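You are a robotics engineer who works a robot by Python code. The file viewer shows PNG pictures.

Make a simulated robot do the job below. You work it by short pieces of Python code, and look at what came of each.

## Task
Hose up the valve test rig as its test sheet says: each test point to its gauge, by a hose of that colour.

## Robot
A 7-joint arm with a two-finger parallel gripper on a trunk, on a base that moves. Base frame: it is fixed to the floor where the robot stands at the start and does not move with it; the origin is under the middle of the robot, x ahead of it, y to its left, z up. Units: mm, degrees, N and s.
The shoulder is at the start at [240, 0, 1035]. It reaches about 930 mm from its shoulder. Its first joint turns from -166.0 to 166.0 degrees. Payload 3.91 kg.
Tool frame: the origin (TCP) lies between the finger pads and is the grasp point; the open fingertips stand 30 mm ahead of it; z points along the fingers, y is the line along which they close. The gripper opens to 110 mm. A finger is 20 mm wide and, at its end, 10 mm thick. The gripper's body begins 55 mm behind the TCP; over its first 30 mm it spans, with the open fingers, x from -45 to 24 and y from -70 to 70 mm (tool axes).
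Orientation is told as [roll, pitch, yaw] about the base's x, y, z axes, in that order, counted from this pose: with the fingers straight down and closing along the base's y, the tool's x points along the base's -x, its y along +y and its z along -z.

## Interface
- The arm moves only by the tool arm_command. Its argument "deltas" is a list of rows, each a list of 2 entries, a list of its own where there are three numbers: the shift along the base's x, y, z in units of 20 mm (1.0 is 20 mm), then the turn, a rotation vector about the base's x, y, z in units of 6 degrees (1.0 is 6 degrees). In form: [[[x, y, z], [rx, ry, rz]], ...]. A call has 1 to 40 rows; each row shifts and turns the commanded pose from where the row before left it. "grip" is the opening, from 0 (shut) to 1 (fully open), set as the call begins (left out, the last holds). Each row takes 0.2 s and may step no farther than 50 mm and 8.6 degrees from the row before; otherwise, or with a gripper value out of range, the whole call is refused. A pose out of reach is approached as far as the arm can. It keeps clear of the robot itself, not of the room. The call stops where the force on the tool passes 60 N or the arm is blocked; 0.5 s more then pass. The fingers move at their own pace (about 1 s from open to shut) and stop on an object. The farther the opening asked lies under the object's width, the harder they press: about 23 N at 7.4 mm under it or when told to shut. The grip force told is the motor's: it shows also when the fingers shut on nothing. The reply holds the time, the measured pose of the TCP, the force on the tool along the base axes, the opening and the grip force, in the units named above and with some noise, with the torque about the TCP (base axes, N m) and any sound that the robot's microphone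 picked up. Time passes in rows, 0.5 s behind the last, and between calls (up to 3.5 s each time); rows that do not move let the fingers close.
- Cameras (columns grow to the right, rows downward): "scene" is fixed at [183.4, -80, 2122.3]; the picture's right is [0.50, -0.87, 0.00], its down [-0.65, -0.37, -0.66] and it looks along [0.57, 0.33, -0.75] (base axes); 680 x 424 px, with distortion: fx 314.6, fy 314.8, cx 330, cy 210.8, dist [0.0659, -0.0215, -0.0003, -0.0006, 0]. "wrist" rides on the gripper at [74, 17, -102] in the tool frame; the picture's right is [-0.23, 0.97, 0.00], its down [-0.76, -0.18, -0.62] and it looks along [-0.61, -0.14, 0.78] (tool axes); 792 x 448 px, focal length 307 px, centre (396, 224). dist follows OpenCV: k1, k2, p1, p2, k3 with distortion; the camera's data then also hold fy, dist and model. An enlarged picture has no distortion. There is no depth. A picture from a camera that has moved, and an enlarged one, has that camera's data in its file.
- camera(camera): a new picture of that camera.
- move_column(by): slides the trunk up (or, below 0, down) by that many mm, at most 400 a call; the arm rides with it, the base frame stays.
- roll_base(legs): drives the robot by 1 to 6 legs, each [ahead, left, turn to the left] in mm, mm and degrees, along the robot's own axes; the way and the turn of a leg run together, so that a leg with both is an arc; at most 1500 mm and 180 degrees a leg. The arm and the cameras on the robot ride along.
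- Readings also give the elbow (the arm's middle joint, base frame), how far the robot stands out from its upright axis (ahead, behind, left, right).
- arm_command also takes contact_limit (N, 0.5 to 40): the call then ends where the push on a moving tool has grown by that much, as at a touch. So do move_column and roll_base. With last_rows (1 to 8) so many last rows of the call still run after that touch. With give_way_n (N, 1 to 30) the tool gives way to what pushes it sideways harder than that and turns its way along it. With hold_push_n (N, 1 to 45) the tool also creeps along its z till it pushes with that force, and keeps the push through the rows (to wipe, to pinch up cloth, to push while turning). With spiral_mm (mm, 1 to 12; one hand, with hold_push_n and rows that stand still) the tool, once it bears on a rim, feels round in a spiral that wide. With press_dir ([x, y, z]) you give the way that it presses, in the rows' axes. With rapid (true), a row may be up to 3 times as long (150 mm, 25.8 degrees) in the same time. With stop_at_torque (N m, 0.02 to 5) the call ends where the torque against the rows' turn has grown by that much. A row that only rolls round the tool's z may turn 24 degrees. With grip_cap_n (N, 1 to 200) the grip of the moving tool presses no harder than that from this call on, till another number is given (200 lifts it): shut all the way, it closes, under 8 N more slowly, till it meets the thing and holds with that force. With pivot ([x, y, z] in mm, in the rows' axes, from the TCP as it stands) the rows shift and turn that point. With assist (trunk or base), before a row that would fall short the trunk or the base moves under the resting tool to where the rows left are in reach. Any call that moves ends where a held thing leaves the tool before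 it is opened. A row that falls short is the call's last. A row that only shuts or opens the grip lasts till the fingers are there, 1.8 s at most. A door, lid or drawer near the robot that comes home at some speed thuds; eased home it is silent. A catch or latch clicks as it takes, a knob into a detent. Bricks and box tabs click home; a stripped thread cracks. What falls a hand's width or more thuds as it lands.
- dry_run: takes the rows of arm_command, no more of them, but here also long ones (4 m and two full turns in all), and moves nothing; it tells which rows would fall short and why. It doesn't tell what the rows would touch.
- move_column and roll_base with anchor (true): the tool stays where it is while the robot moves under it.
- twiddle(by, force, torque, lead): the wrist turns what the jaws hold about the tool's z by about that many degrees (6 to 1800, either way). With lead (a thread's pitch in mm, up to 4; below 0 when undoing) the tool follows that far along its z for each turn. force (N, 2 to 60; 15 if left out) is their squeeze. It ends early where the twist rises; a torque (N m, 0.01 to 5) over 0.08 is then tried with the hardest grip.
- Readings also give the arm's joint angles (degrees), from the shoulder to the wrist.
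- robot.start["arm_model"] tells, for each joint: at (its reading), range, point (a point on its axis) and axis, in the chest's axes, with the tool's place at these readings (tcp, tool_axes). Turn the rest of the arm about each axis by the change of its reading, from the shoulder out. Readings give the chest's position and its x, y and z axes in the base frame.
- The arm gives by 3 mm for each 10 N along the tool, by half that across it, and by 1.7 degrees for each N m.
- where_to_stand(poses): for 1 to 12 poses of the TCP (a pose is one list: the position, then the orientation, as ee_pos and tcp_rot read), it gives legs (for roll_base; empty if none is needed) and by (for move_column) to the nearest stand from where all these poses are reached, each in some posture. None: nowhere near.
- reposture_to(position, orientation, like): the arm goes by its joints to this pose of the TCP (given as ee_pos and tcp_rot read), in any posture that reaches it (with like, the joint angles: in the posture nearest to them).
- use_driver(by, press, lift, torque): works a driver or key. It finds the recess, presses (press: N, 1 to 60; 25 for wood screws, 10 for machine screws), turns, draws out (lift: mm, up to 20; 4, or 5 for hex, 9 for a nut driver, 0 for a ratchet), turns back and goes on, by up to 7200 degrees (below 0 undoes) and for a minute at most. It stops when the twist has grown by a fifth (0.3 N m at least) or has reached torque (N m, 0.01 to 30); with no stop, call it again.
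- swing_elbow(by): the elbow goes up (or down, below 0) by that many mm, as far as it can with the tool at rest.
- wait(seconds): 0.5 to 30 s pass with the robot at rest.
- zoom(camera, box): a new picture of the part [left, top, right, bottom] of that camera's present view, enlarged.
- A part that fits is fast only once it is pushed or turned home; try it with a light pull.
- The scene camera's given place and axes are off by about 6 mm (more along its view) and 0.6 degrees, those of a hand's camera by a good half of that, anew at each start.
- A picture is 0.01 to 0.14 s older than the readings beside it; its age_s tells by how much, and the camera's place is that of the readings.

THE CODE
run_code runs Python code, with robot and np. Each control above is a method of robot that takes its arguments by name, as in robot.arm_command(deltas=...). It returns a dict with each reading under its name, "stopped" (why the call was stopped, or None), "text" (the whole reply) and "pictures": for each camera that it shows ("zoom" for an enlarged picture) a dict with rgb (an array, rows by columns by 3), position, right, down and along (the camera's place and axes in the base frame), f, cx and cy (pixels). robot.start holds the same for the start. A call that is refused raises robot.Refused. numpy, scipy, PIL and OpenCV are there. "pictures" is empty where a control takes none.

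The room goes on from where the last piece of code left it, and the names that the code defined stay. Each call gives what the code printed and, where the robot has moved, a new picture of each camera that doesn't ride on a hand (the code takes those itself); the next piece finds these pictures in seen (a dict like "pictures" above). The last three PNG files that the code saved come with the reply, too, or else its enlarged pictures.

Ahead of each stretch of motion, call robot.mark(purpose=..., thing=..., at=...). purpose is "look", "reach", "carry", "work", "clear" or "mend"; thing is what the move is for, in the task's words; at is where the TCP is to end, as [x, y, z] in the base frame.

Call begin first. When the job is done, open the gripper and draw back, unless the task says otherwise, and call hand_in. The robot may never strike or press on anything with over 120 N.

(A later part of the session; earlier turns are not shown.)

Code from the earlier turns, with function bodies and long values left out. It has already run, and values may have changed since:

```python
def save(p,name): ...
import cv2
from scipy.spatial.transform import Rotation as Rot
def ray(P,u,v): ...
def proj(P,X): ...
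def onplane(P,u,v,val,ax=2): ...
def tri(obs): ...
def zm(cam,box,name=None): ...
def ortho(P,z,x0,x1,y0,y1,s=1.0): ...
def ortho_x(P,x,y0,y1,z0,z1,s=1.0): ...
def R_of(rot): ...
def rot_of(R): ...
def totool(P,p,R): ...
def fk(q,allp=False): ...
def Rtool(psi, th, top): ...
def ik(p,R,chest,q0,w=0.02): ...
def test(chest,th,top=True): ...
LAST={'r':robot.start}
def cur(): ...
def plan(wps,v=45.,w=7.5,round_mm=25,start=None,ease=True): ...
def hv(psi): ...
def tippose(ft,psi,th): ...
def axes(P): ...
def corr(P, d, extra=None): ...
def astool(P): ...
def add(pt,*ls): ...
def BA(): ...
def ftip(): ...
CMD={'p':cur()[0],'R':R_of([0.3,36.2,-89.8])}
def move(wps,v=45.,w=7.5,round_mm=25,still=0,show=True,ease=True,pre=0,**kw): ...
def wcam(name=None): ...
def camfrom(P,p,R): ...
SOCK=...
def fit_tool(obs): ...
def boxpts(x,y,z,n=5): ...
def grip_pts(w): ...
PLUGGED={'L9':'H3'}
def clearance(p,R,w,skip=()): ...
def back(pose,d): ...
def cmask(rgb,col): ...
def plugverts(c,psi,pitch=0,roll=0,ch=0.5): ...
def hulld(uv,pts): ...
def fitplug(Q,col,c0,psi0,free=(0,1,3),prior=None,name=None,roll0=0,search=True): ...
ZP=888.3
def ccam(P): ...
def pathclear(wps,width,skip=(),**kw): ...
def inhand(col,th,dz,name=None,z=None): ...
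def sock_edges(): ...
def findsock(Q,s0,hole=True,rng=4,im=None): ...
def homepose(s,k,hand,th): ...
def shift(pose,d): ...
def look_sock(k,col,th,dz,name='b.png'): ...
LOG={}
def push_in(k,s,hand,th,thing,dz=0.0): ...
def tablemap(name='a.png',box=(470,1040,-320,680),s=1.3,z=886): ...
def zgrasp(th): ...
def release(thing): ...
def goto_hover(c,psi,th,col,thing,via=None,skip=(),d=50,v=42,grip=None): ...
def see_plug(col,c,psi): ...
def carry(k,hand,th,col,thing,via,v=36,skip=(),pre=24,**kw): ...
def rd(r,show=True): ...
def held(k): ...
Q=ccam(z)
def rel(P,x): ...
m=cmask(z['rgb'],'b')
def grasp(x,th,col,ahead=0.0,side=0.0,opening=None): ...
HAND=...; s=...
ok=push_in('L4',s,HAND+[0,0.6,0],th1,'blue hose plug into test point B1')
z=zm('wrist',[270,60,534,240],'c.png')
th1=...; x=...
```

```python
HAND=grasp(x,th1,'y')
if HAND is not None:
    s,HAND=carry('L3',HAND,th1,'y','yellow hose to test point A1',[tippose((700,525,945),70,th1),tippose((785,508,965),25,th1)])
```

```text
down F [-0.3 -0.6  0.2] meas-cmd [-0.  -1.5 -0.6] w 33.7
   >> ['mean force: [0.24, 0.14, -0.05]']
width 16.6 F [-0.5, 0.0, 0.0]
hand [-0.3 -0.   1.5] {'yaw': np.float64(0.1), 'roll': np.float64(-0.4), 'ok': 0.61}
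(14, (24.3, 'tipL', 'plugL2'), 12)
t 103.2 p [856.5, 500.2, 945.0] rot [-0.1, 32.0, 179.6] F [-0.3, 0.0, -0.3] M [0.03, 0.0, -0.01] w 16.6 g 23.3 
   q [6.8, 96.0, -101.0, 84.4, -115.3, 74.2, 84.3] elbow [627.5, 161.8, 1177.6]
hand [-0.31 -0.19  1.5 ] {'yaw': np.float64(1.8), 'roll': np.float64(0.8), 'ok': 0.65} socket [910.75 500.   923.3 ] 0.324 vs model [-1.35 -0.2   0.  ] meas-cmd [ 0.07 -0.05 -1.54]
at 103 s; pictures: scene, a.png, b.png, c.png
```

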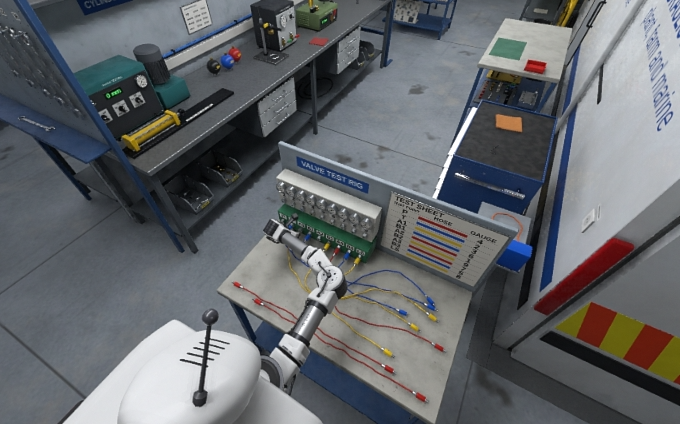

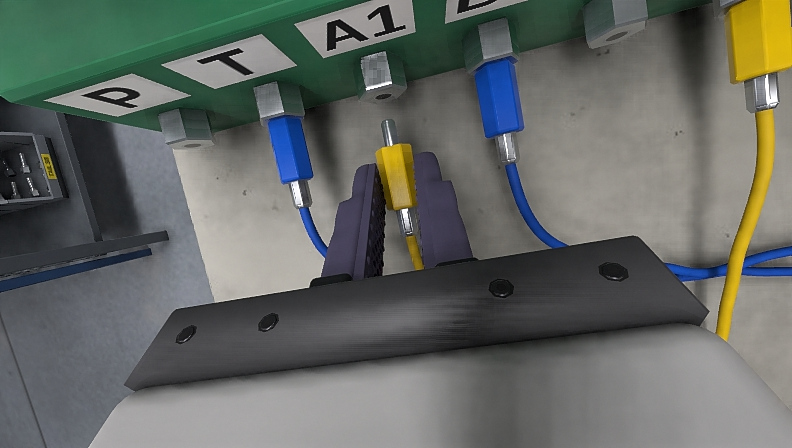

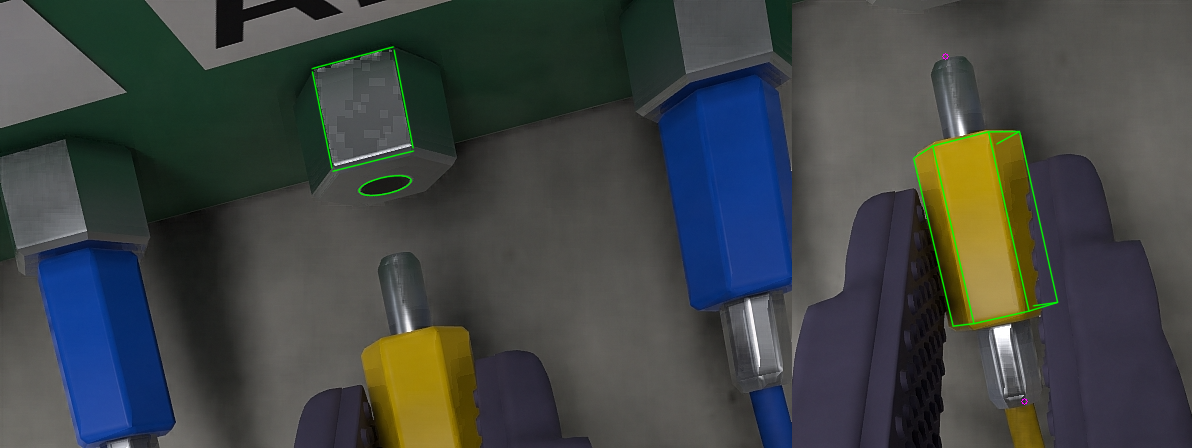

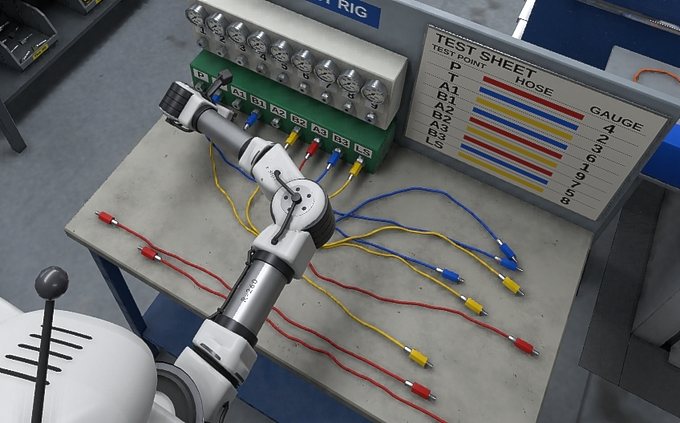

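```python
ok=push_in('L3',s,HAND+[0,0.2,0],th1,'yellow hose plug into test point A1')
z=zm('wrist',[270,60,534,240],'c.png')
print(ok,held('L3'))
if ok and held('L3'):
    PLUGGED['L3']='H7'
    release('yellow hose plug in A1')
    x=goto_hover((557,587),90,th1,'r','red hose, first plug',via=[tippose((720,530,990),40,th1)],skip=('plugL3',))
```

```text
t 105.0 p [881.4, 500.0, 945.3] rot [0.0, 31.8, 179.8] F [-7.0, -2.8, -0.8] M [-0.03, 0.09, -0.04] w 16.6 g 22.7 
   q [5.3, 95.2, -100.9, 78.5, -114.4, 72.7, 79.9] elbow [632.0, 172.9, 1174.8]
   >> ['heard: snap']
   cmd-home [3.2 0.  0. ] meas-home [ 1.6  0.1 -1.2]
t 105.8 p [881.3, 499.9, 945.2] rot [0.0, 32.0, 179.9] F [2.2, -0.3, 0.2] M [0.03, -0.02, 0.03] w 16.6 g 22.9 
   q [5.5, 95.3, -100.9, 79.0, -114.6, 72.6, 80.1] elbow [630.5, 170.1, 1175.3]
   >> ['mean force: [2.53, -0.61, -0.02]']
   neutral 0.5
True True
   >> ['mean force: [1.56, -0.01, 0.28]']
(16, (15.7, 'tipR', 'plugL4'), 0)
t 110.3 p [557.8, 543.0, 954.4] rot [0.4, 31.8, -89.9] F [-1.2, 1.3, -0.6] M [0.01, 0.0, 0.0] w 33.7 g 0.0 
   q [19.8, 93.3, -96.7, 125.8, -102.4, 52.3, 20.5] elbow [620.5, 84.3, 1176.7]
plug [556.14 587.15 888.3   91.65   0.     0.  ] 0.878345498783455
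at 110 s; pictures: scene, c.png, a.png, b.png
```

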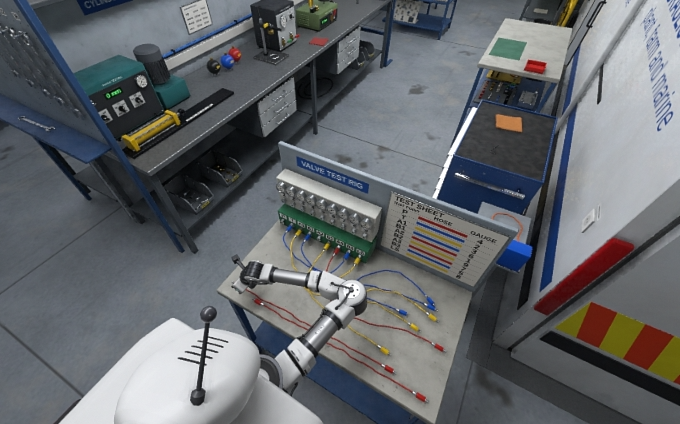

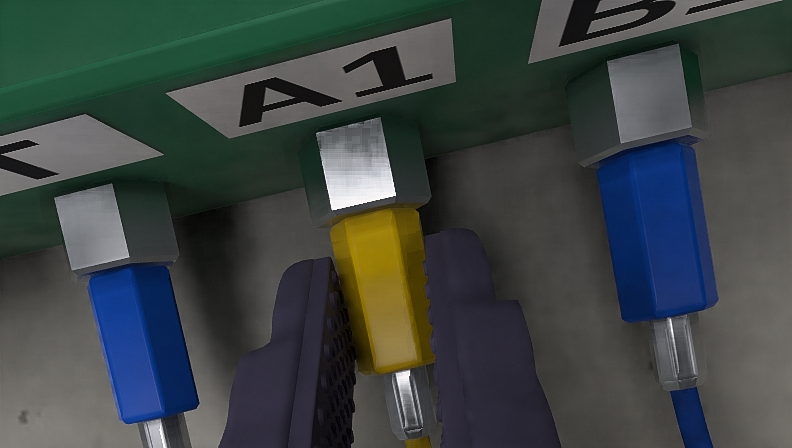

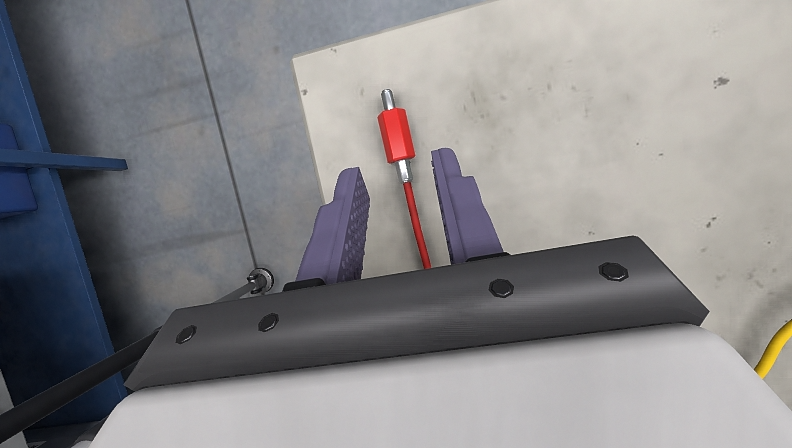

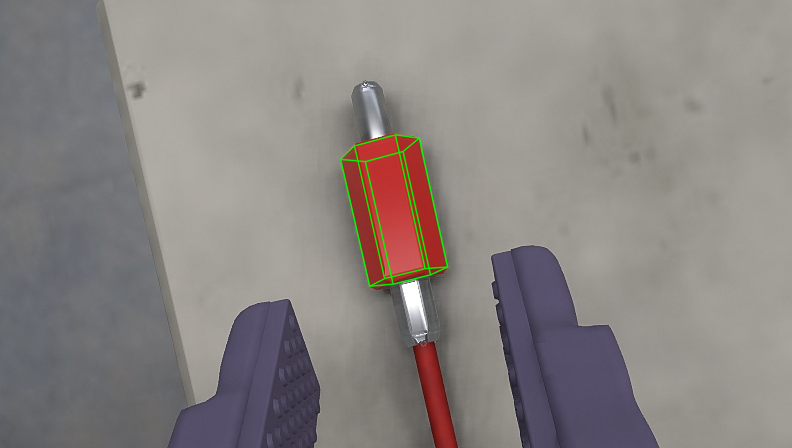

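```python
HAND=grasp(x,th1,'r')
if HAND is not None:
    s,HAND=carry('L5',HAND,th1,'r','red hose to test point A2',[tippose((595,585,950),80,th1),tippose((735,480,990),38,th1)])
```

```text
down F [-1.2  0.   0.4] meas-cmd [ 0.3 -0.9 -0.7] w 33.7
   >> ['mean force: [-0.32, 0.07, 0.01]']
width 16.8 F [0.0, -0.3, 1.1]
hand [-1.2 -0.1  1.5] {'yaw': np.float64(-0.2), 'roll': np.float64(-2.5), 'ok': 0.62}
(16, (23.6, 'tipL', 'plugL4'), 14)
t 116.5 p [858.8, 395.5, 944.8] rot [0.2, 31.7, -179.6] F [-0.5, -0.2, -0.1] M [-0.03, 0.03, -0.01] w 16.8 g 23.5 
   q [22.5, 94.8, -99.6, 96.5, -118.2, 72.8, 80.8] elbow [617.0, 63.9, 1181.0]
hand [2.63 1.06 1.5 ] {'yaw': np.float64(-6.4), 'roll': np.float64(-4.2), 'ok': 0.38} socket [910.75 396.5  923.3 ] 0.382 vs model [-1.85  0.3   0.  ] meas-cmd [ 0.97 -0.78 -1.74]
at 117 s; pictures: scene, a.png, b.png, c.png
```

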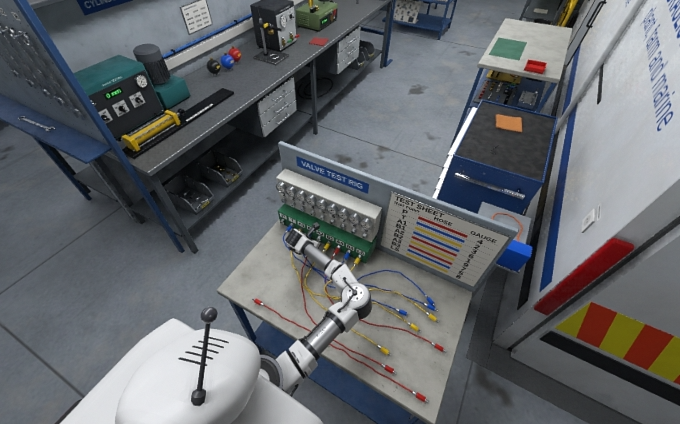

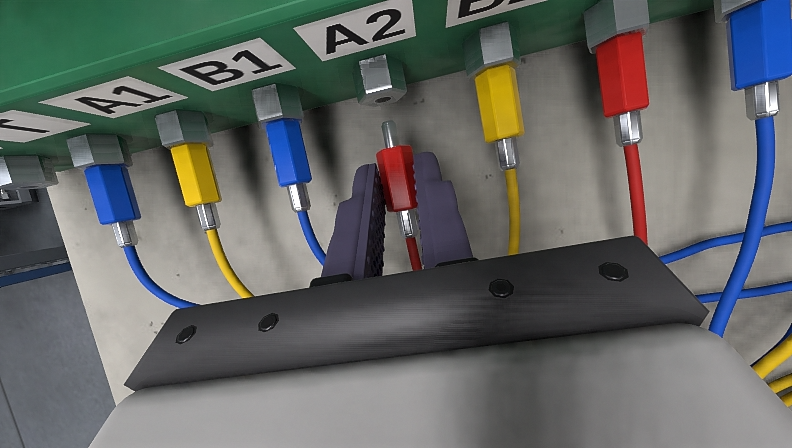

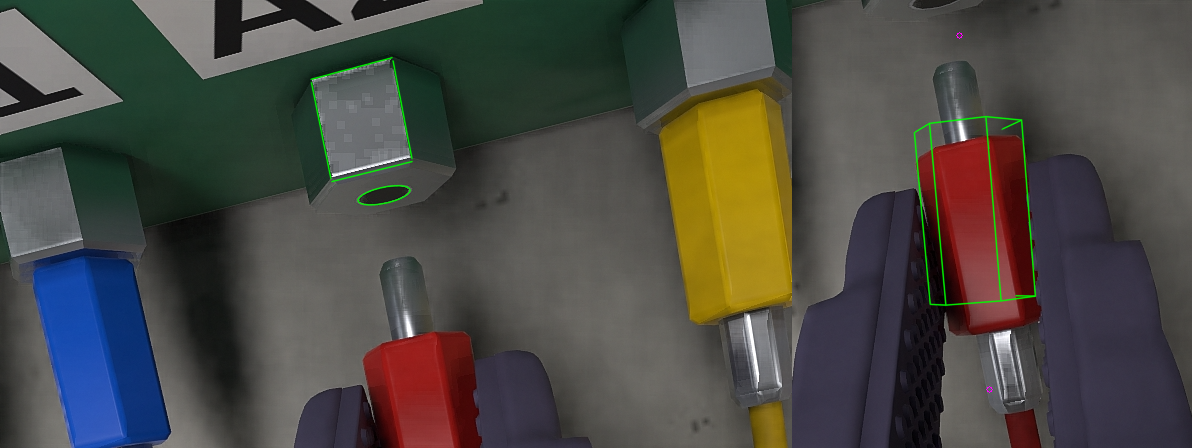

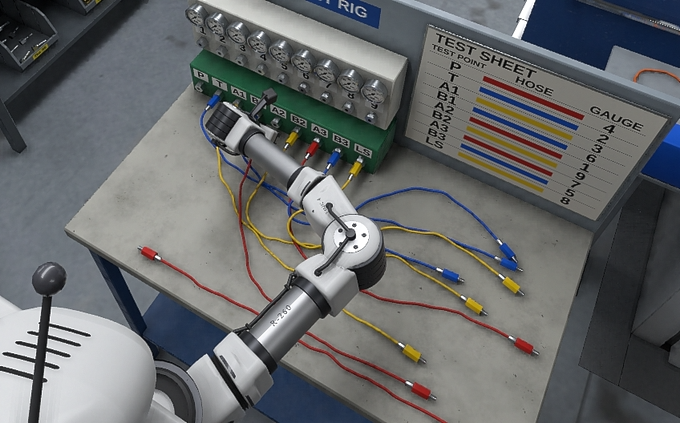

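```python
def cmask(rgb,col):
    a=cv2.GaussianBlur(rgb,(3,3),0).astype(float)+3;r,g,b=a[...,0],a[...,1],a[...,2]
    if col=='b': s=(b-np.maximum(r*1.0,g*0.75))/b-0.42
    if col=='y': s=(np.minimum(r,g*1.25)-b)/np.maximum(r,g)-0.42
    if col=='r': s=(r-np.maximum(g,b))/r-0.27
    return (s>0).astype(np.uint8)
c,info,_=inhand('r',th1,1.5);print(c,info)
HAND=np.array([-1.2,-0.1,1.5])
ok=push_in('L5',s,HAND,th1,'red hose plug into test point A2')
z=zm('wrist',[270,60,534,240],'c.png')
print(ok,held('L5'))
if ok and held('L5'):
    PLUGGED['L5']='H8'
    release('red hose plug in A2')
    x=goto_hover((541,462),90,th1,'r','red hose, first plug',via=[tippose((710,420,995),40,th1)],skip=('plugL5',))
```

```text
[-1.1  0.   1.5] {'yaw': np.float64(0.1), 'roll': np.float64(2.0), 'ok': 0.62}
t 118.5 p [882.2, 396.5, 945.4] rot [0.1, 31.7, -179.7] F [-5.9, -3.4, -0.5] M [-0.11, 0.12, 0.14] w 16.8 g 23.2 
   q [21.0, 94.3, -99.4, 91.3, -117.3, 71.4, 77.3] elbow [615.7, 73.2, 1173.1]
   >> ['heard: snap']
   cmd-home [3.2 0.  0. ] meas-home [ 1.5 -0.  -1.1]
t 119.4 p [882.1, 396.4, 945.3] rot [0.1, 32.0, -179.9] F [4.4, -1.5, 0.3] M [-0.05, 0.11, 0.21] w 16.8 g 23.1 
   q [21.1, 94.3, -99.4, 91.7, -117.6, 71.4, 77.7] elbow [617.7, 73.3, 1176.7]
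   >> ['mean force: [3.52, -1.16, 0.12]']
   neutral 0.9
True True
   >> ['mean force: [1.83, -0.57, 0.25]']
(16, (15.7, 'tipL', 'plugL4'), 0)
t 123.9 p [542.2, 419.3, 953.5] rot [0.0, 31.8, -90.1] F [-0.3, 0.0, 0.0] M [0.0, -0.02, 0.0] w 33.8 g 0.0 
   q [42.6, 93.7, -96.6, 141.1, -98.4, 51.6, 10.7] elbow [557.9, -45.9, 1174.0]
plug [540.68 460.94 888.3   90.85   0.     0.  ] 0.8668280871670703
at 124 s; pictures: scene, c.png, a.png, b.png
```

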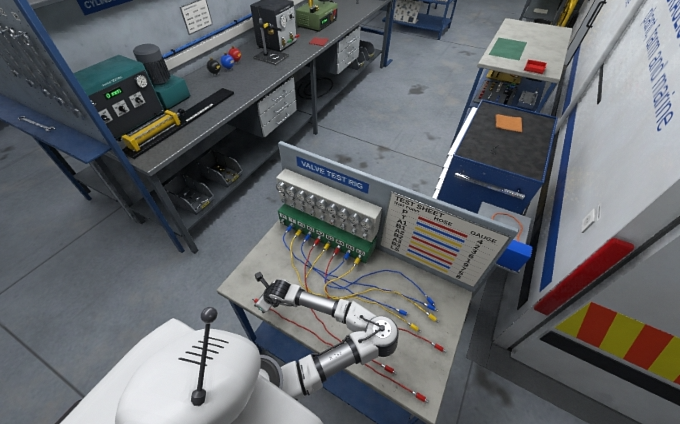

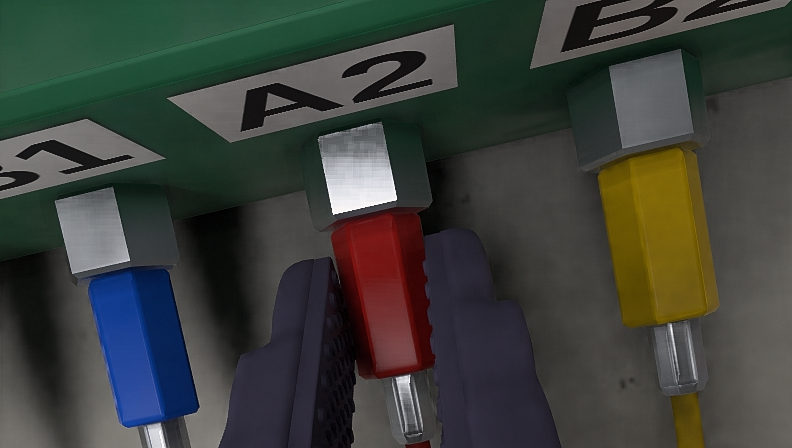

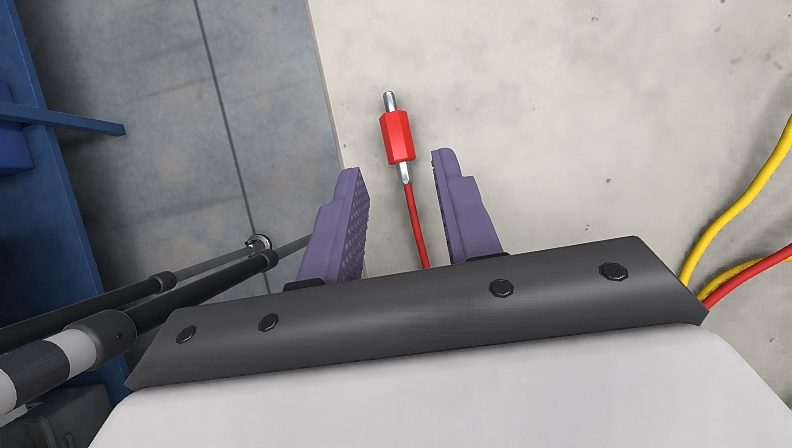

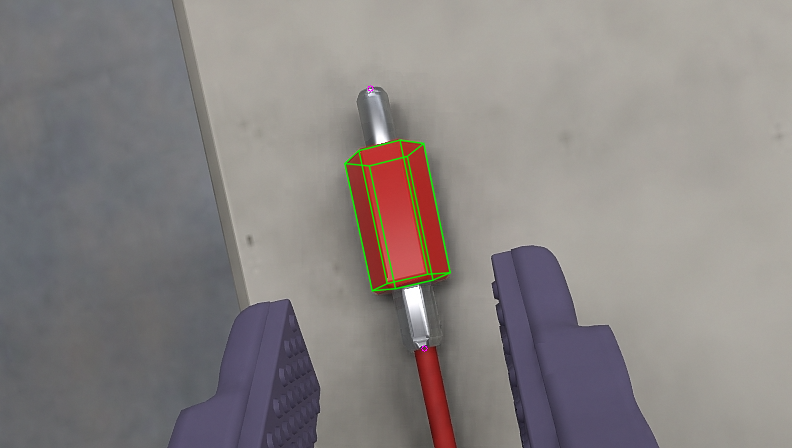

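```python
HAND=grasp(x,th1,'r')
if HAND is not None:
    s,HAND=carry('L1',HAND,th1,'r','red hose to test point P',[tippose((570,550,940),78,th1),tippose((720,612,960),32,th1)])
```

```text
down F [ 1.4 -0.3  0.3] meas-cmd [ 0.6 -1.2 -0.9] w 33.8
   >> ['mean force: [0.12, -0.04, 0.1]']
width 16.6 F [0.6, 1.4, -0.5]
hand [1.7 0.  1.5] {'yaw': np.float64(0.4), 'roll': np.float64(3.8), 'ok': 0.66}
(16, (24.5, 'tipR', 'plugL2'), 15)
t 130.3 p [854.7, 603.3, 945.5] rot [-0.1, 32.0, 179.9] F [0.2, 0.5, -0.9] M [0.0, 0.03, -0.01] w 16.6 g 22.9 
   q [-9.6, 89.3, -94.6, 65.5, -120.1, 78.3, 79.7] elbow [617.3, 263.9, 1148.1]
hand [1.64 0.14 1.5 ] {'yaw': np.float64(0.9), 'roll': np.float64(2.3), 'ok': 0.66} socket [910.45 603.8  923.3 ] 0.309 vs model [-1.15 -0.4   0.  ] meas-cmd [ 0.78 -0.89 -1.04]
at 130 s; pictures: scene, a.png, b.png, c.png
```

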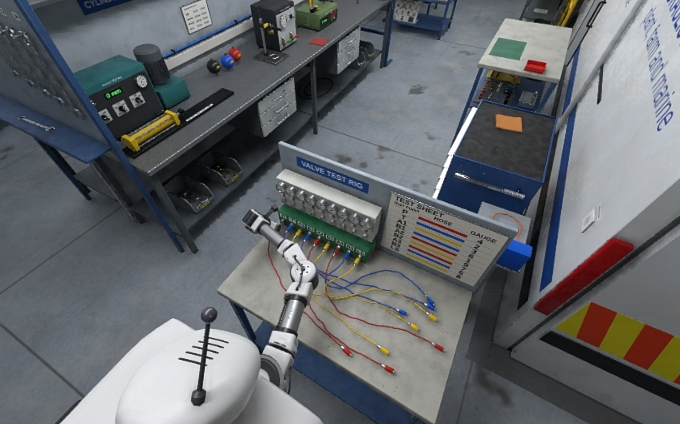

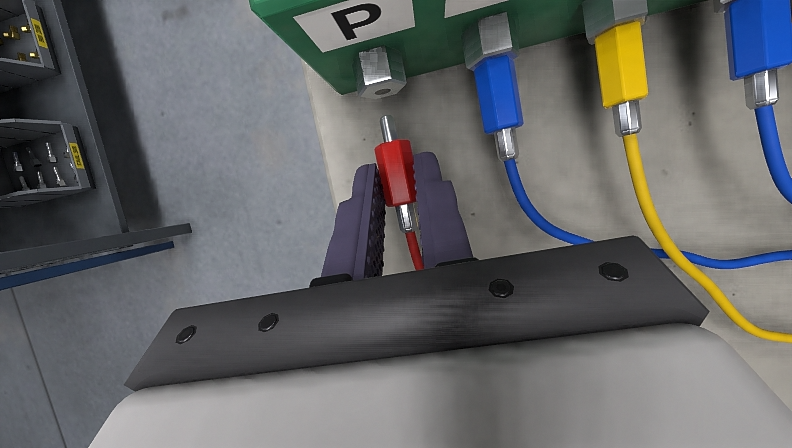

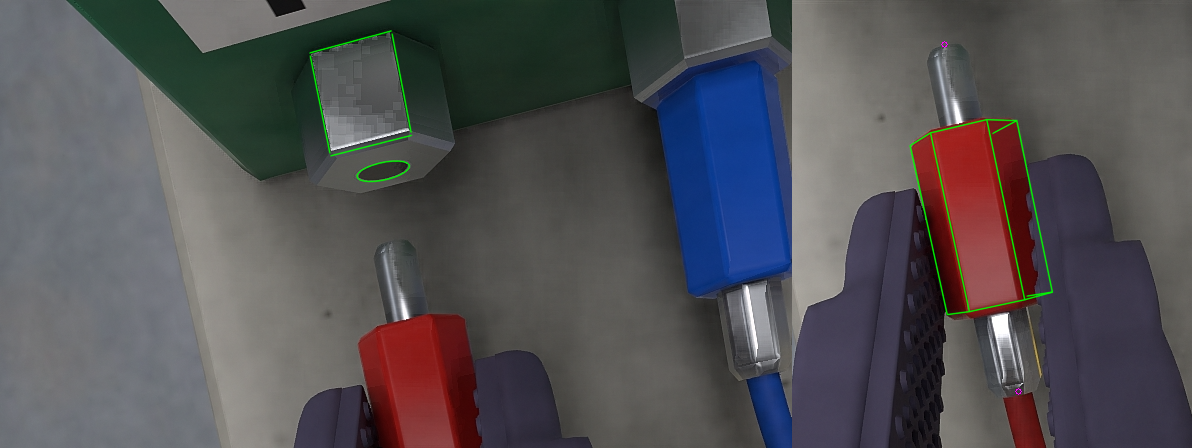

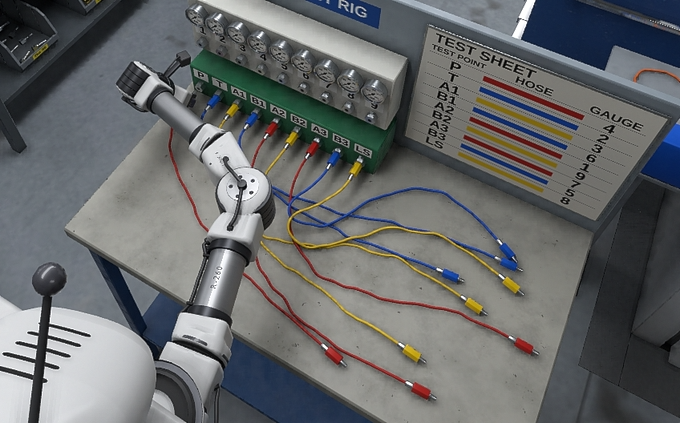

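```python
ok=push_in('L1',s,HAND,th1,'red hose plug into test point P')
z=zm('wrist',[270,60,534,240],'c.png')
print(ok,held('L1'))
if ok and held('L1'): PLUGGED['L1']='H9'
tablemap('a.png')
tablemap('b.png',box=(640,980,-260,420),s=2.2)
```

```text
t 132.2 p [877.4, 602.5, 946.4] rot [-0.2, 31.7, 180.0] F [-5.8, -1.4, 0.0] M [0.0, 0.04, -0.14] w 16.6 g 23.8 
   q [-11.6, 88.9, -94.2, 58.5, -119.3, 76.1, 75.1] elbow [617.3, 278.3, 1144.4]
   >> ['heard: snap']
   cmd-home [3.2 0.  0. ] meas-home [-0.1 -1.1 -0.1]
t 133.1 p [877.4, 602.5, 946.3] rot [-0.3, 31.8, 179.9] F [2.1, 1.6, 0.7] M [0.03, 0.03, -0.06] w 16.6 g 23.0 
   q [-11.4, 88.9, -94.3, 58.9, -119.4, 76.0, 75.4] elbow [616.5, 278.1, 1143.9]
   >> ['mean force: [2.33, 1.83, 0.0]']
   neutral 1.0
True False
at 133 s; pictures: scene, c.png, a.png, b.png
```

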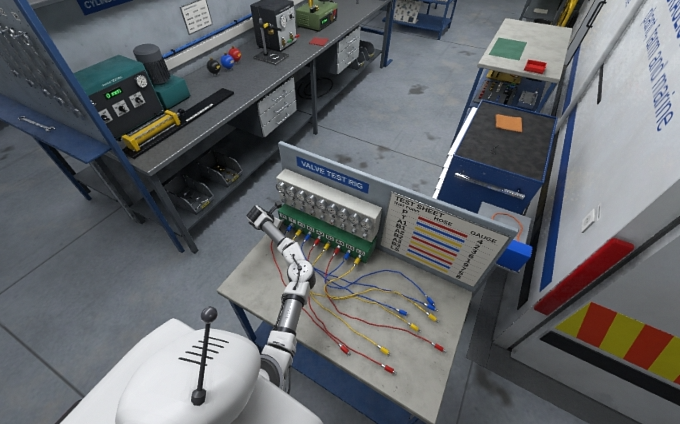

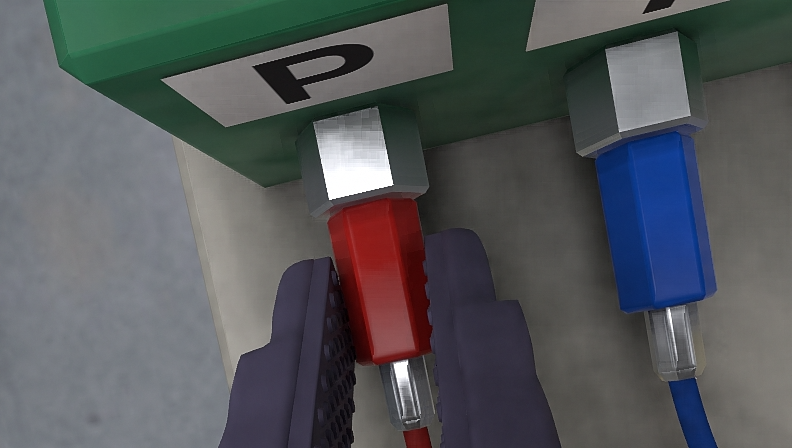

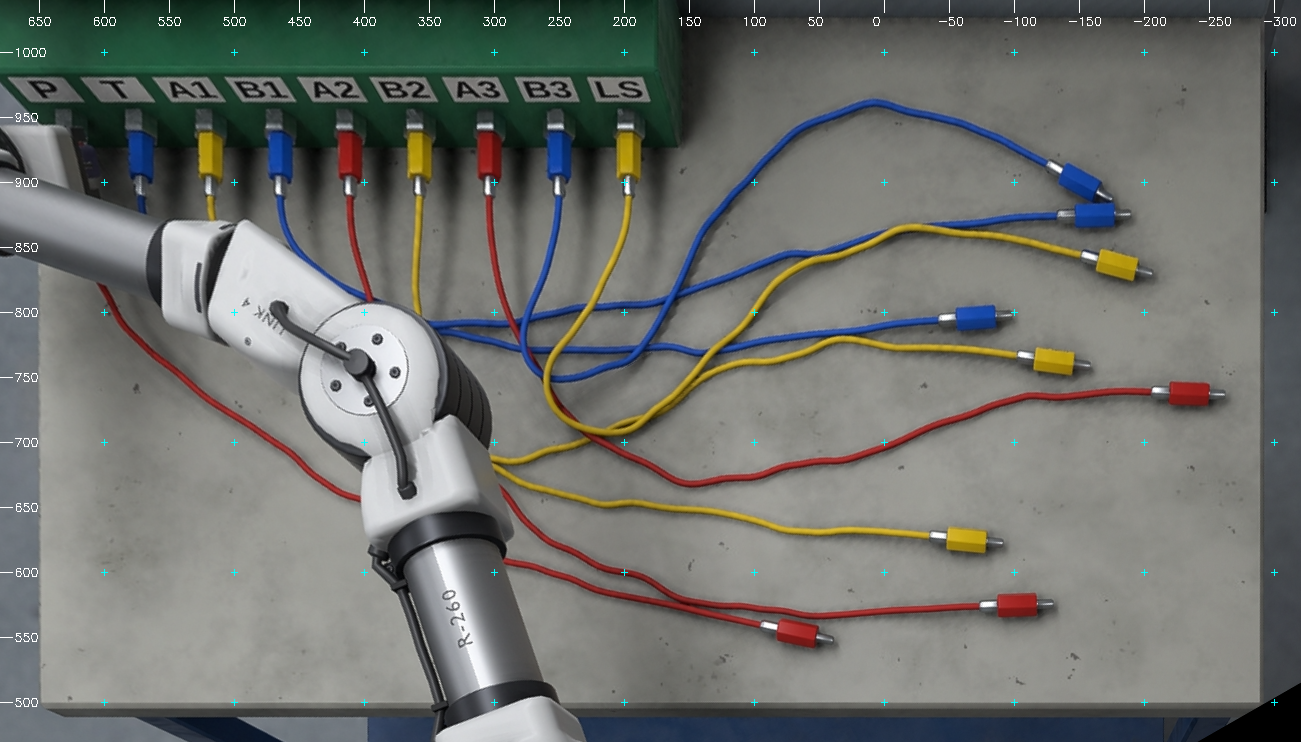

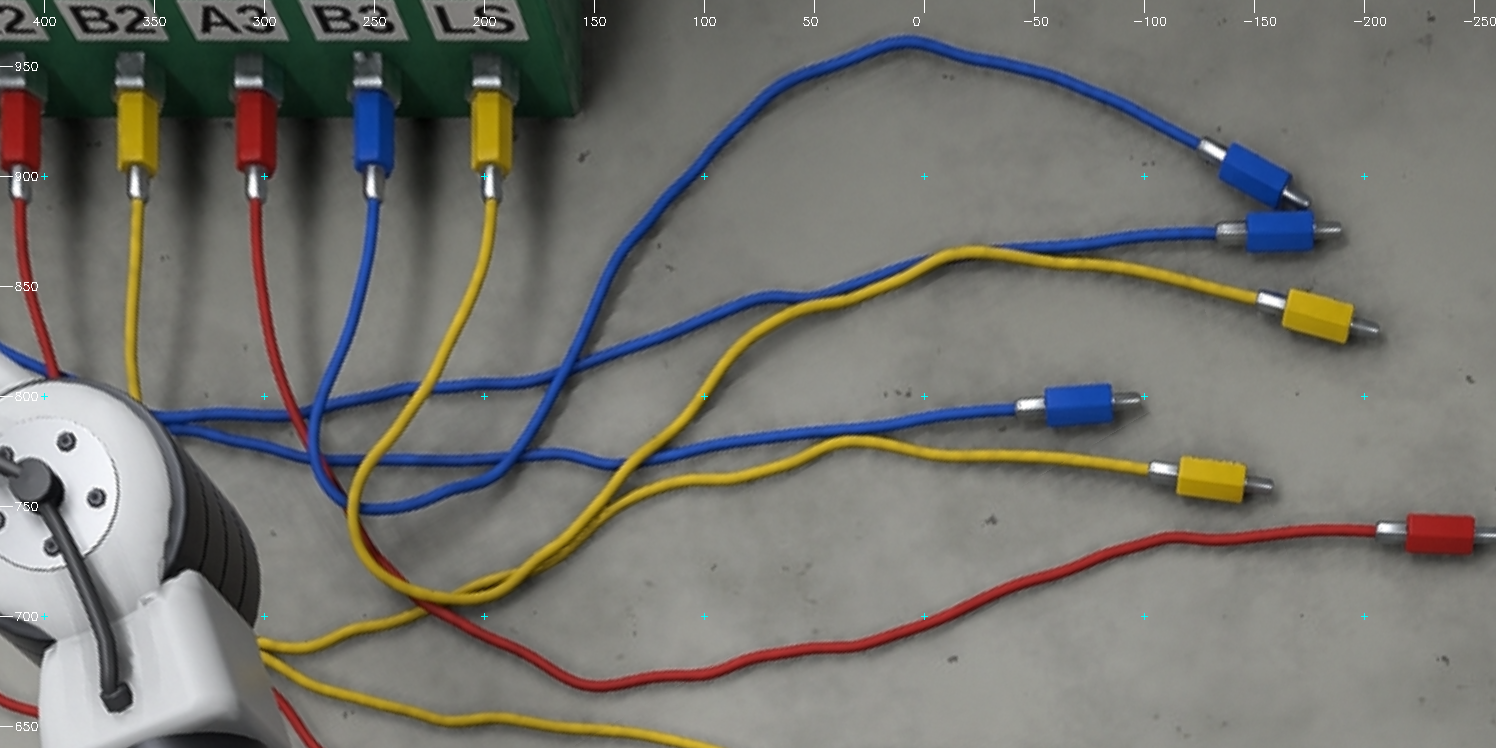

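```python
PLUGGED['L1']='H9'
def held(k): return k in LOG and LOG[k]['F'][0]>2.0
def simq(wps,q0=None,start=None,v=45,w=8):
    q=np.array(LAST['r']['joint angles'] if q0 is None else q0,float);ch=np.array(LAST['r']['chest position'])
    p,R=start if start else (CMD['p'],CMD['R'])
    for (p1,R1) in wps:
        rv=Rot.from_matrix(R1@R.T).as_rotvec()
        for s_ in (0.34,0.67,1): q,e=ik(p+(p1-p)*s_,Rot.from_rotvec(rv*s_).as_matrix()@R,ch,q)
        p,R=p1,R1;print(q.round(0),round(e,1),'elbow',(fk(q,True)[2][3]+ch).round(0))
    return q
here=(CMD['p'].copy(),CMD['R'])
for th in (34,):
    g=tippose((797,-70,zgrasp(th)),-90,th)
    wps=[back(here,60),tippose((790,280,1020),-45,th),back(g,50),g,tippose((740,-70,930),-100,th),tippose((580,0,950),-110,20),tippose((570,200,1020),-70,20),tippose((650,420,1080),-30,th),tippose((870,552,1050),0,th)]
    simq(wps)
    rows=plan(wps,v=150,w=25,round_mm=0,start=here,ease=False);print(len(rows));print(robot.dry_run(deltas=rows)['text'])
print('H9R');g=tippose((553,67,886),-100,25);simq([tippose((700,300,1020),-45,25),g])
print('H8R');g=tippose((575,-102,886),-90,30);simq([tippose((700,300,1020),-45,25),g])
```

```text
[  -9.   95.  -95.   68. -115.   80.   80.] 0.0 elbow [ 620.  262. 1186.]
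[  30.  108.  -94.  109. -103.   99.  122.] 0.0 elbow [ 586.   32. 1264.]
[  55.  102. -106.   96. -105.   95.  131.] 0.0 elbow [ 503.  -97. 1221.]
[  56.   98. -108.   94. -110.   92.  129.] 0.0 elbow [ 497. -107. 1193.]
[  61.  104. -106.  102. -102.   97.  139.] 0.0 elbow [ 468. -121. 1233.]
[ 82. 106. -94. 133. -88.  95. 160.] 0.0 elbow [ 352. -168. 1250.]
[ 54. 111. -79. 142. -76.  99. 157.] 0.0 elbow [ 493.  -80. 1289.]
[ 13. 115. -85. 119. -91. 106. 133.] 0.0 elbow [ 596.  130. 1307.]
[  -0.  100.  -89.   76. -114.   86.   77.] 0.0 elbow [ 625.  210. 1218.]
12
every row is in reach
H9R
[ 33. 108. -88. 121. -92.  99. 131.] 0.0 elbow [ 575.   15. 1270.]
[  69.  101. -105.  141.  -99.   97.  172.] 0.0 elbow [ 429. -148. 1214.]
H8R
[ 33. 108. -88. 121. -92.  99. 131.] 0.0 elbow [ 575.   15. 1270.]
[  91.   99. -106.  134. -116.   93.  135.] 0.0 elbow [ 297. -185. 1203.]
at 133 s; pictures: scene
```

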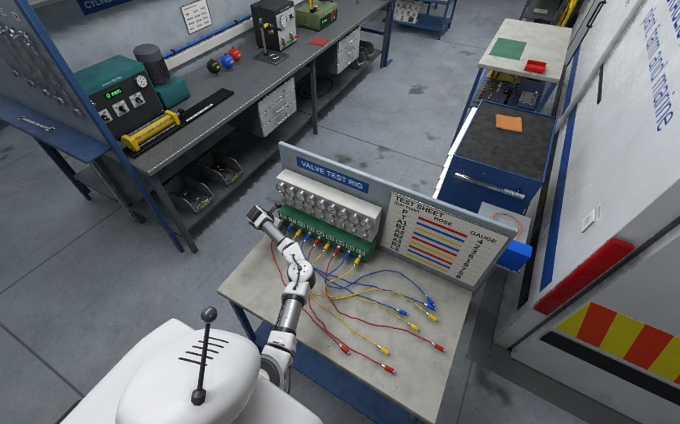

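```python
release('red hose plug in P')
th1=34
x=goto_hover((797,-70),-89,th1,'b',"free plug of T's blue hose",via=[tippose((800,300,1010),-45,th1)],skip=('plugL1',),v=46)
```

```text
>> ['mean force: [1.32, 0.92, 0.14]']
(18, (15.2, 'tipR', 'plugL2'), 0)
t 137.9 p [796.5, -27.4, 951.8] rot [0.2, 33.8, 90.9] F [-1.1, 0.5, -0.4] M [0.01, -0.01, 0.01] w 33.6 g 0.0 
   q [55.8, 98.8, -103.0, 96.4, -108.7, 97.8, 129.1] elbow [500.4, -102.3, 1204.6]
plug [797.06 -71.31 888.3  -85.34   0.     0.  ] 0.8329297820823245
at 138 s; pictures: scene, a.png, b.png
```

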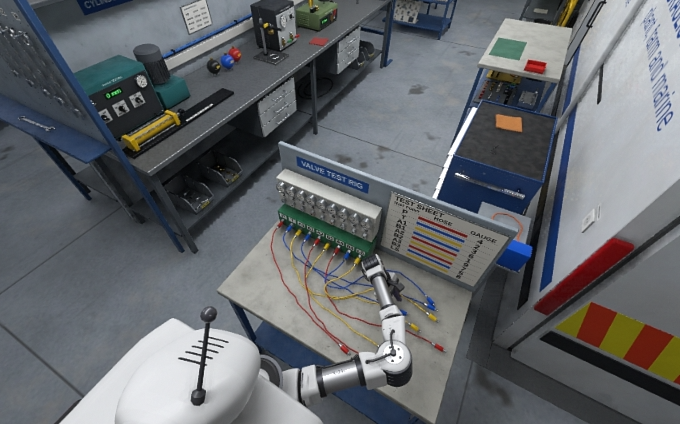

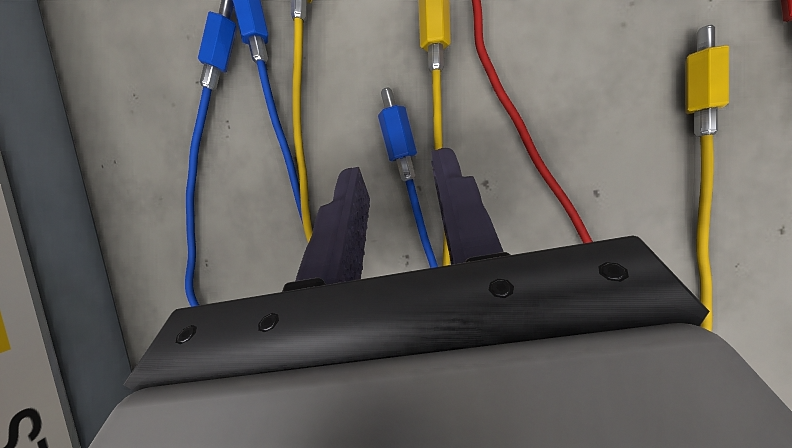

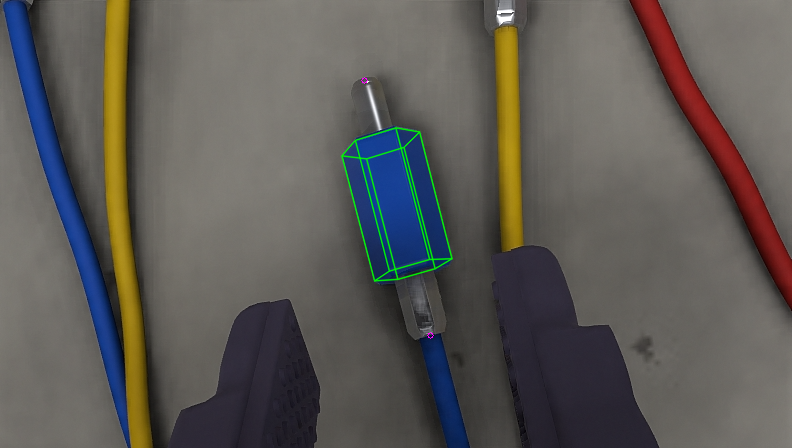

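```python
def gaps(x,cols='ryb',h=884):
    z=zm('wrist',[265,60,529,220]);Q=ccam(z);out={}
    for col in cols:
        m=cmask(z['rgb'],col);m=cv2.erode(m,np.ones((3,3),np.uint8));vv,uu=np.nonzero(m);vv,uu=vv[::7],uu[::7]
        d=Q['along']+((uu-Q['cx'])/Q['f'])[:,None]*Q['right']+((vv-Q['cy'])/Q['f'])[:,None]*Q['down']
        X=Q['position']+d*((h-Q['position'][2])/d[:,2])[:,None];D=X-np.r_[x[:2],0];u=D@hv(x[3]);v=D@hv(x[3]+90)
        sel=(u>-14)&(u<8)&(np.abs(v)>11.5)
        out[col]=(round(float(v[sel&(v>0)].min()),1) if (sel&(v>0)).any() else None,round(float(v[sel&(v<0)].max()),1) if (sel&(v<0)).any() else None)
    print('nearest on left / right',out)
gaps(x)
tablemap('a.png',box=(560,940,60,660),s=2.2)
```

```text
nearest on left / right {'r': (None, -64.1), 'y': (63.8, -20.4), 'b': (72.4, None)}
at 138 s; pictures: a.png
```

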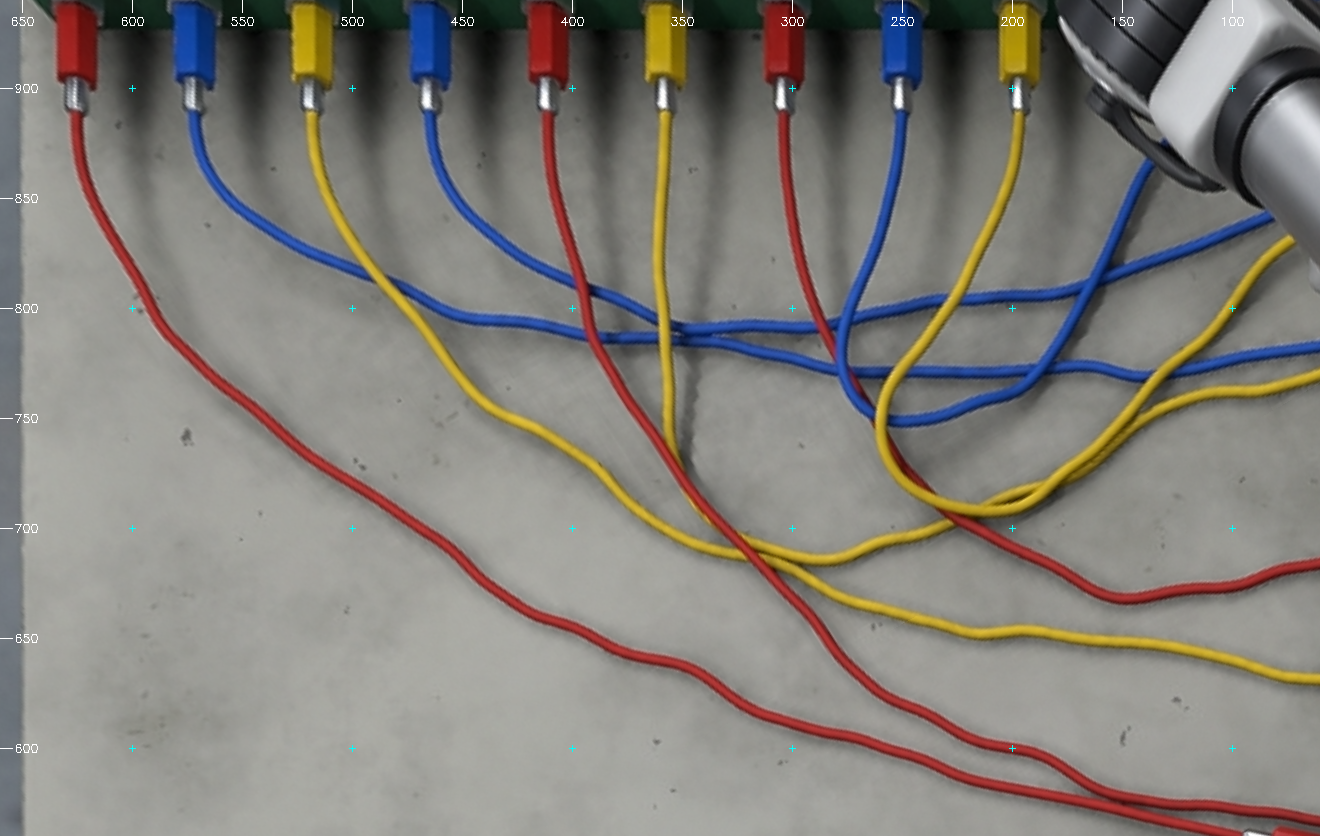

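```python
x2=x.copy();x2[3]=-88
HAND=grasp(x2,th1,'b',side=2.3,opening=25)
if HAND is not None:
    wps=[tippose((785,-68,925),-90,th1),tippose((680,-55,945),-100,28),tippose((585,20,955),-100,22),tippose((565,180,985),-75,20),tippose((625,345,1015),-42,28)]
    print(robot.dry_run(deltas=plan(wps,v=32,round_mm=25,start=(CMD['p'],CMD['R'])))['text'])
    robot.mark(purpose='carry',thing="T's blue hose to gauge 2",at=[float(v) for v in homepose(SOCK['U2'],'U2',HAND,th1)[0]])
    r=move(wps,v=32,round_mm=25,still=2)
    W=wcam('a.png');tablemap('b.png')
```

```text
down F [0.6 2.5 4.3] meas-cmd [-0.8  0.5  1.3] w 24.6
contact!
at 139 s; pictures: scene, a.png
```

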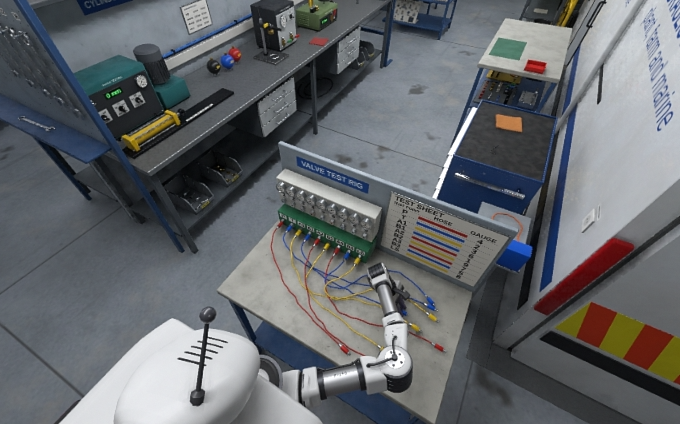

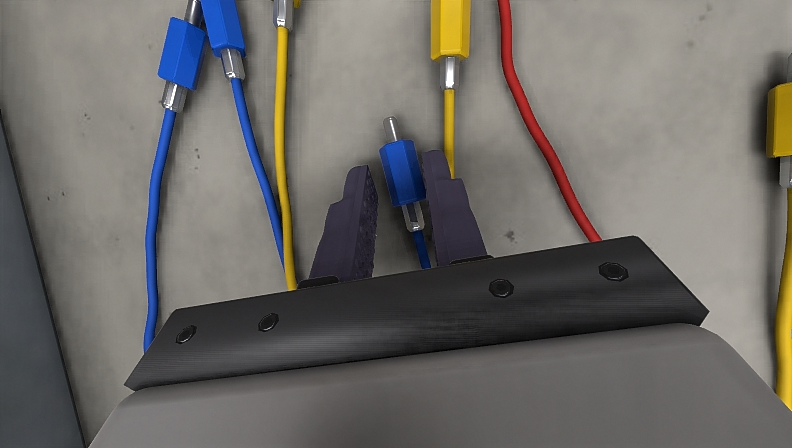

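```python
z=zm('wrist',[325,100,500,250],'a.png')
with np.printoptions(precision=2):
    print(fitplug(ccam(z),'b',(797,-71,ZP),-86,free=(0,1,2,3),prior=[50,50,10,60,3,15],name='b.png'))
    print(ftip(),CMD['p']+30*CMD['R'][:,2])
    Q=camfrom(z,*tippose((0,0,0),0,th1))
    m=cmask(z['rgb'],'y')
    for v in (10,60,100,140,180,220):
        i=np.where(m[v])[0]
        if len(i): print(v,onplane(Q,i[0],v,-4),onplane(Q,i[-1],v,-4))
```

```text
(array([797.37, -72.55, 885.23, -84.71,   0.  ,   0.  ]), 0.775092936802974)
[798.42 -70.64 888.34] [799.36 -71.23 887.09]
10 [50.18 54.56 -4.  ] [ 29.66 -33.03  -4.  ]
60 [41.87 56.52 -4.  ] [ 21.8  -31.62  -4.  ]
100 [35.16 58.1  -4.  ] [ 15.46 -30.48  -4.  ]
140 [28.39 59.7  -4.  ] [  9.11 -29.18  -4.  ]
180 [21.57 61.31 -4.  ] [  2.64 -28.18  -4.  ]
220 [14.69 62.93 -4.  ] [ -3.89 -27.18  -4.  ]
at 139 s; pictures: a.png, b.png
```

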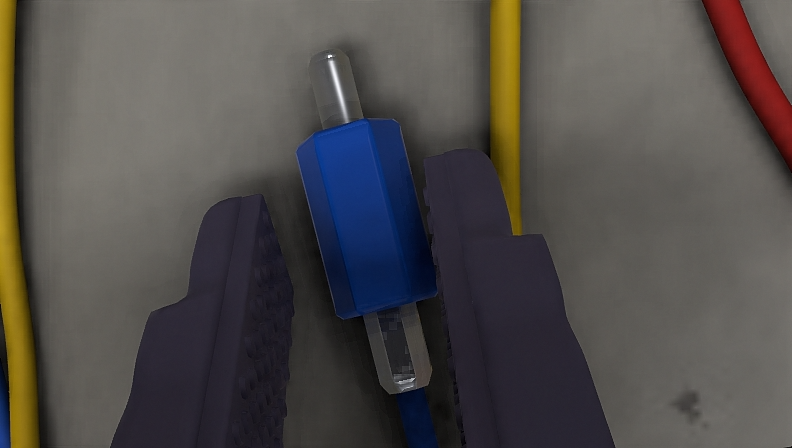

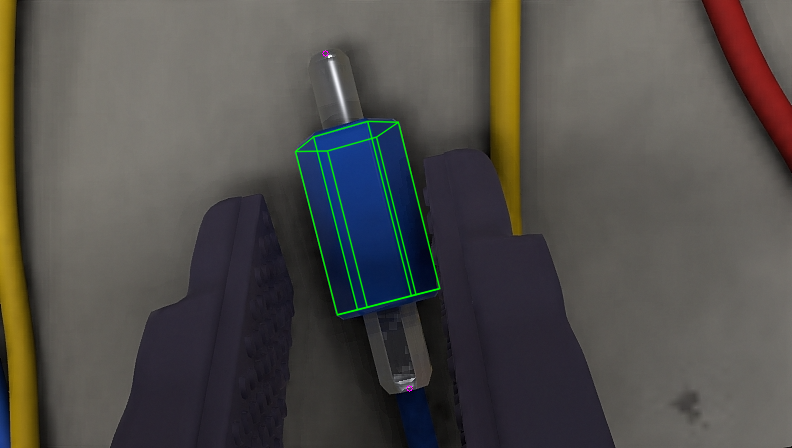

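```python
r=move([],still=3,grip=0)
HAND,info,_=inhand('b',th1,ZP-zgrasp(th1),'c.png');print(HAND,info,cur()[0]-CMD['p'])
```

```text
t 140.6 p [798.0, -55.0, 912.1] rot [0.0, 34.2, 91.8] F [0.1, 1.3, 4.8] M [0.0, 0.04, 0.0] w 16.9 g 23.0 
   q [57.1, 96.0, -106.7, 94.3, -113.0, 93.2, 127.1] elbow [495.1, -111.7, 1181.1]
   >> ['mean force: [-0.21, 1.55, 5.25]']
[ 0.2 -0.   1.2] {'yaw': np.float64(0.9), 'roll': np.float64(-6.2), 'ok': 0.63} [-0.8 -0.5  0.1]
at 141 s; pictures: scene, c.png
```

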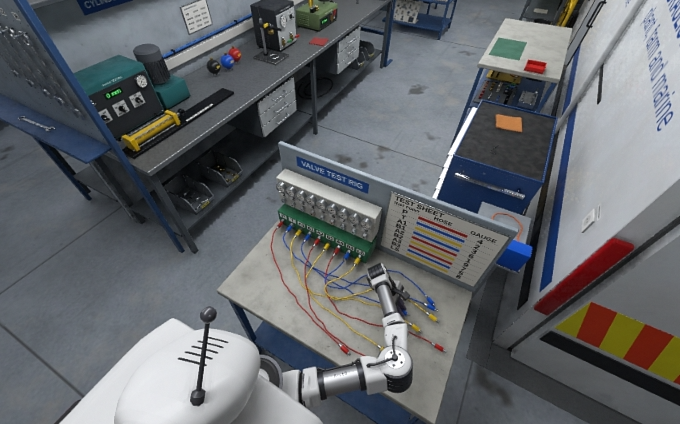

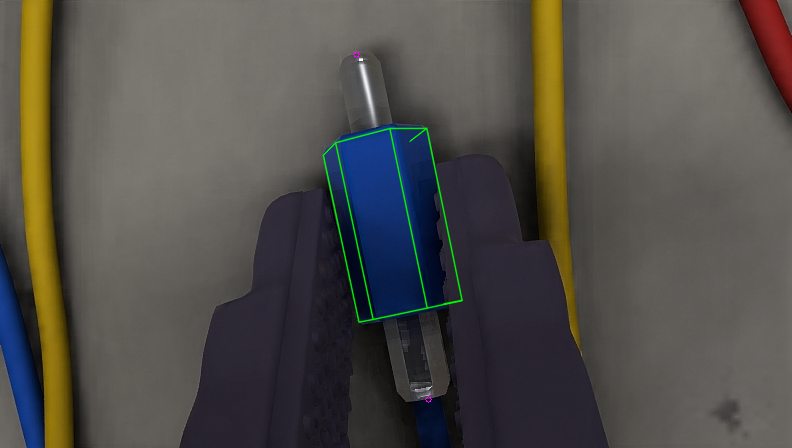

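```python
DZ=0.3
wps=[tippose((785,-68,925),-90,th1),tippose((680,-55,945),-100,28),tippose((585,20,955),-100,22),tippose((565,180,985),-75,20),tippose((625,345,1015),-42,28)]
t=robot.dry_run(deltas=plan(wps,v=32,round_mm=25,start=(CMD['p'],CMD['R'])))['text'];print(t);assert 'every row' in t
robot.mark(purpose='carry',thing="T's blue hose to gauge 2",at=[float(v) for v in homepose(SOCK['U2'],'U2',HAND,th1)[0]])
r=move(wps,v=32,round_mm=25,still=2)
W=wcam('a.png');tablemap('b.png')
HAND,info,_=inhand('b',th1,DZ,'c.png');print(HAND,info)
```

```text
every row is in reach
t 145.3 p [613.7, 354.5, 1040.3] rot [0.1, 28.1, 137.5] F [0.0, -0.4, -0.4] M [-0.04, -0.02, 0.02] w 16.9 g 22.7 
   q [24.0, 110.8, -88.5, 128.7, -88.3, 101.7, 145.7] elbow [591.7, 65.8, 1285.3]
   >> ['mean force: [0.13, 0.39, -0.97]']
[0.5 0.2 0.3] {'yaw': np.float64(0.1), 'roll': np.float64(-4.1), 'ok': 0.66}
at 145 s; pictures: scene, a.png, b.png, c.png
```

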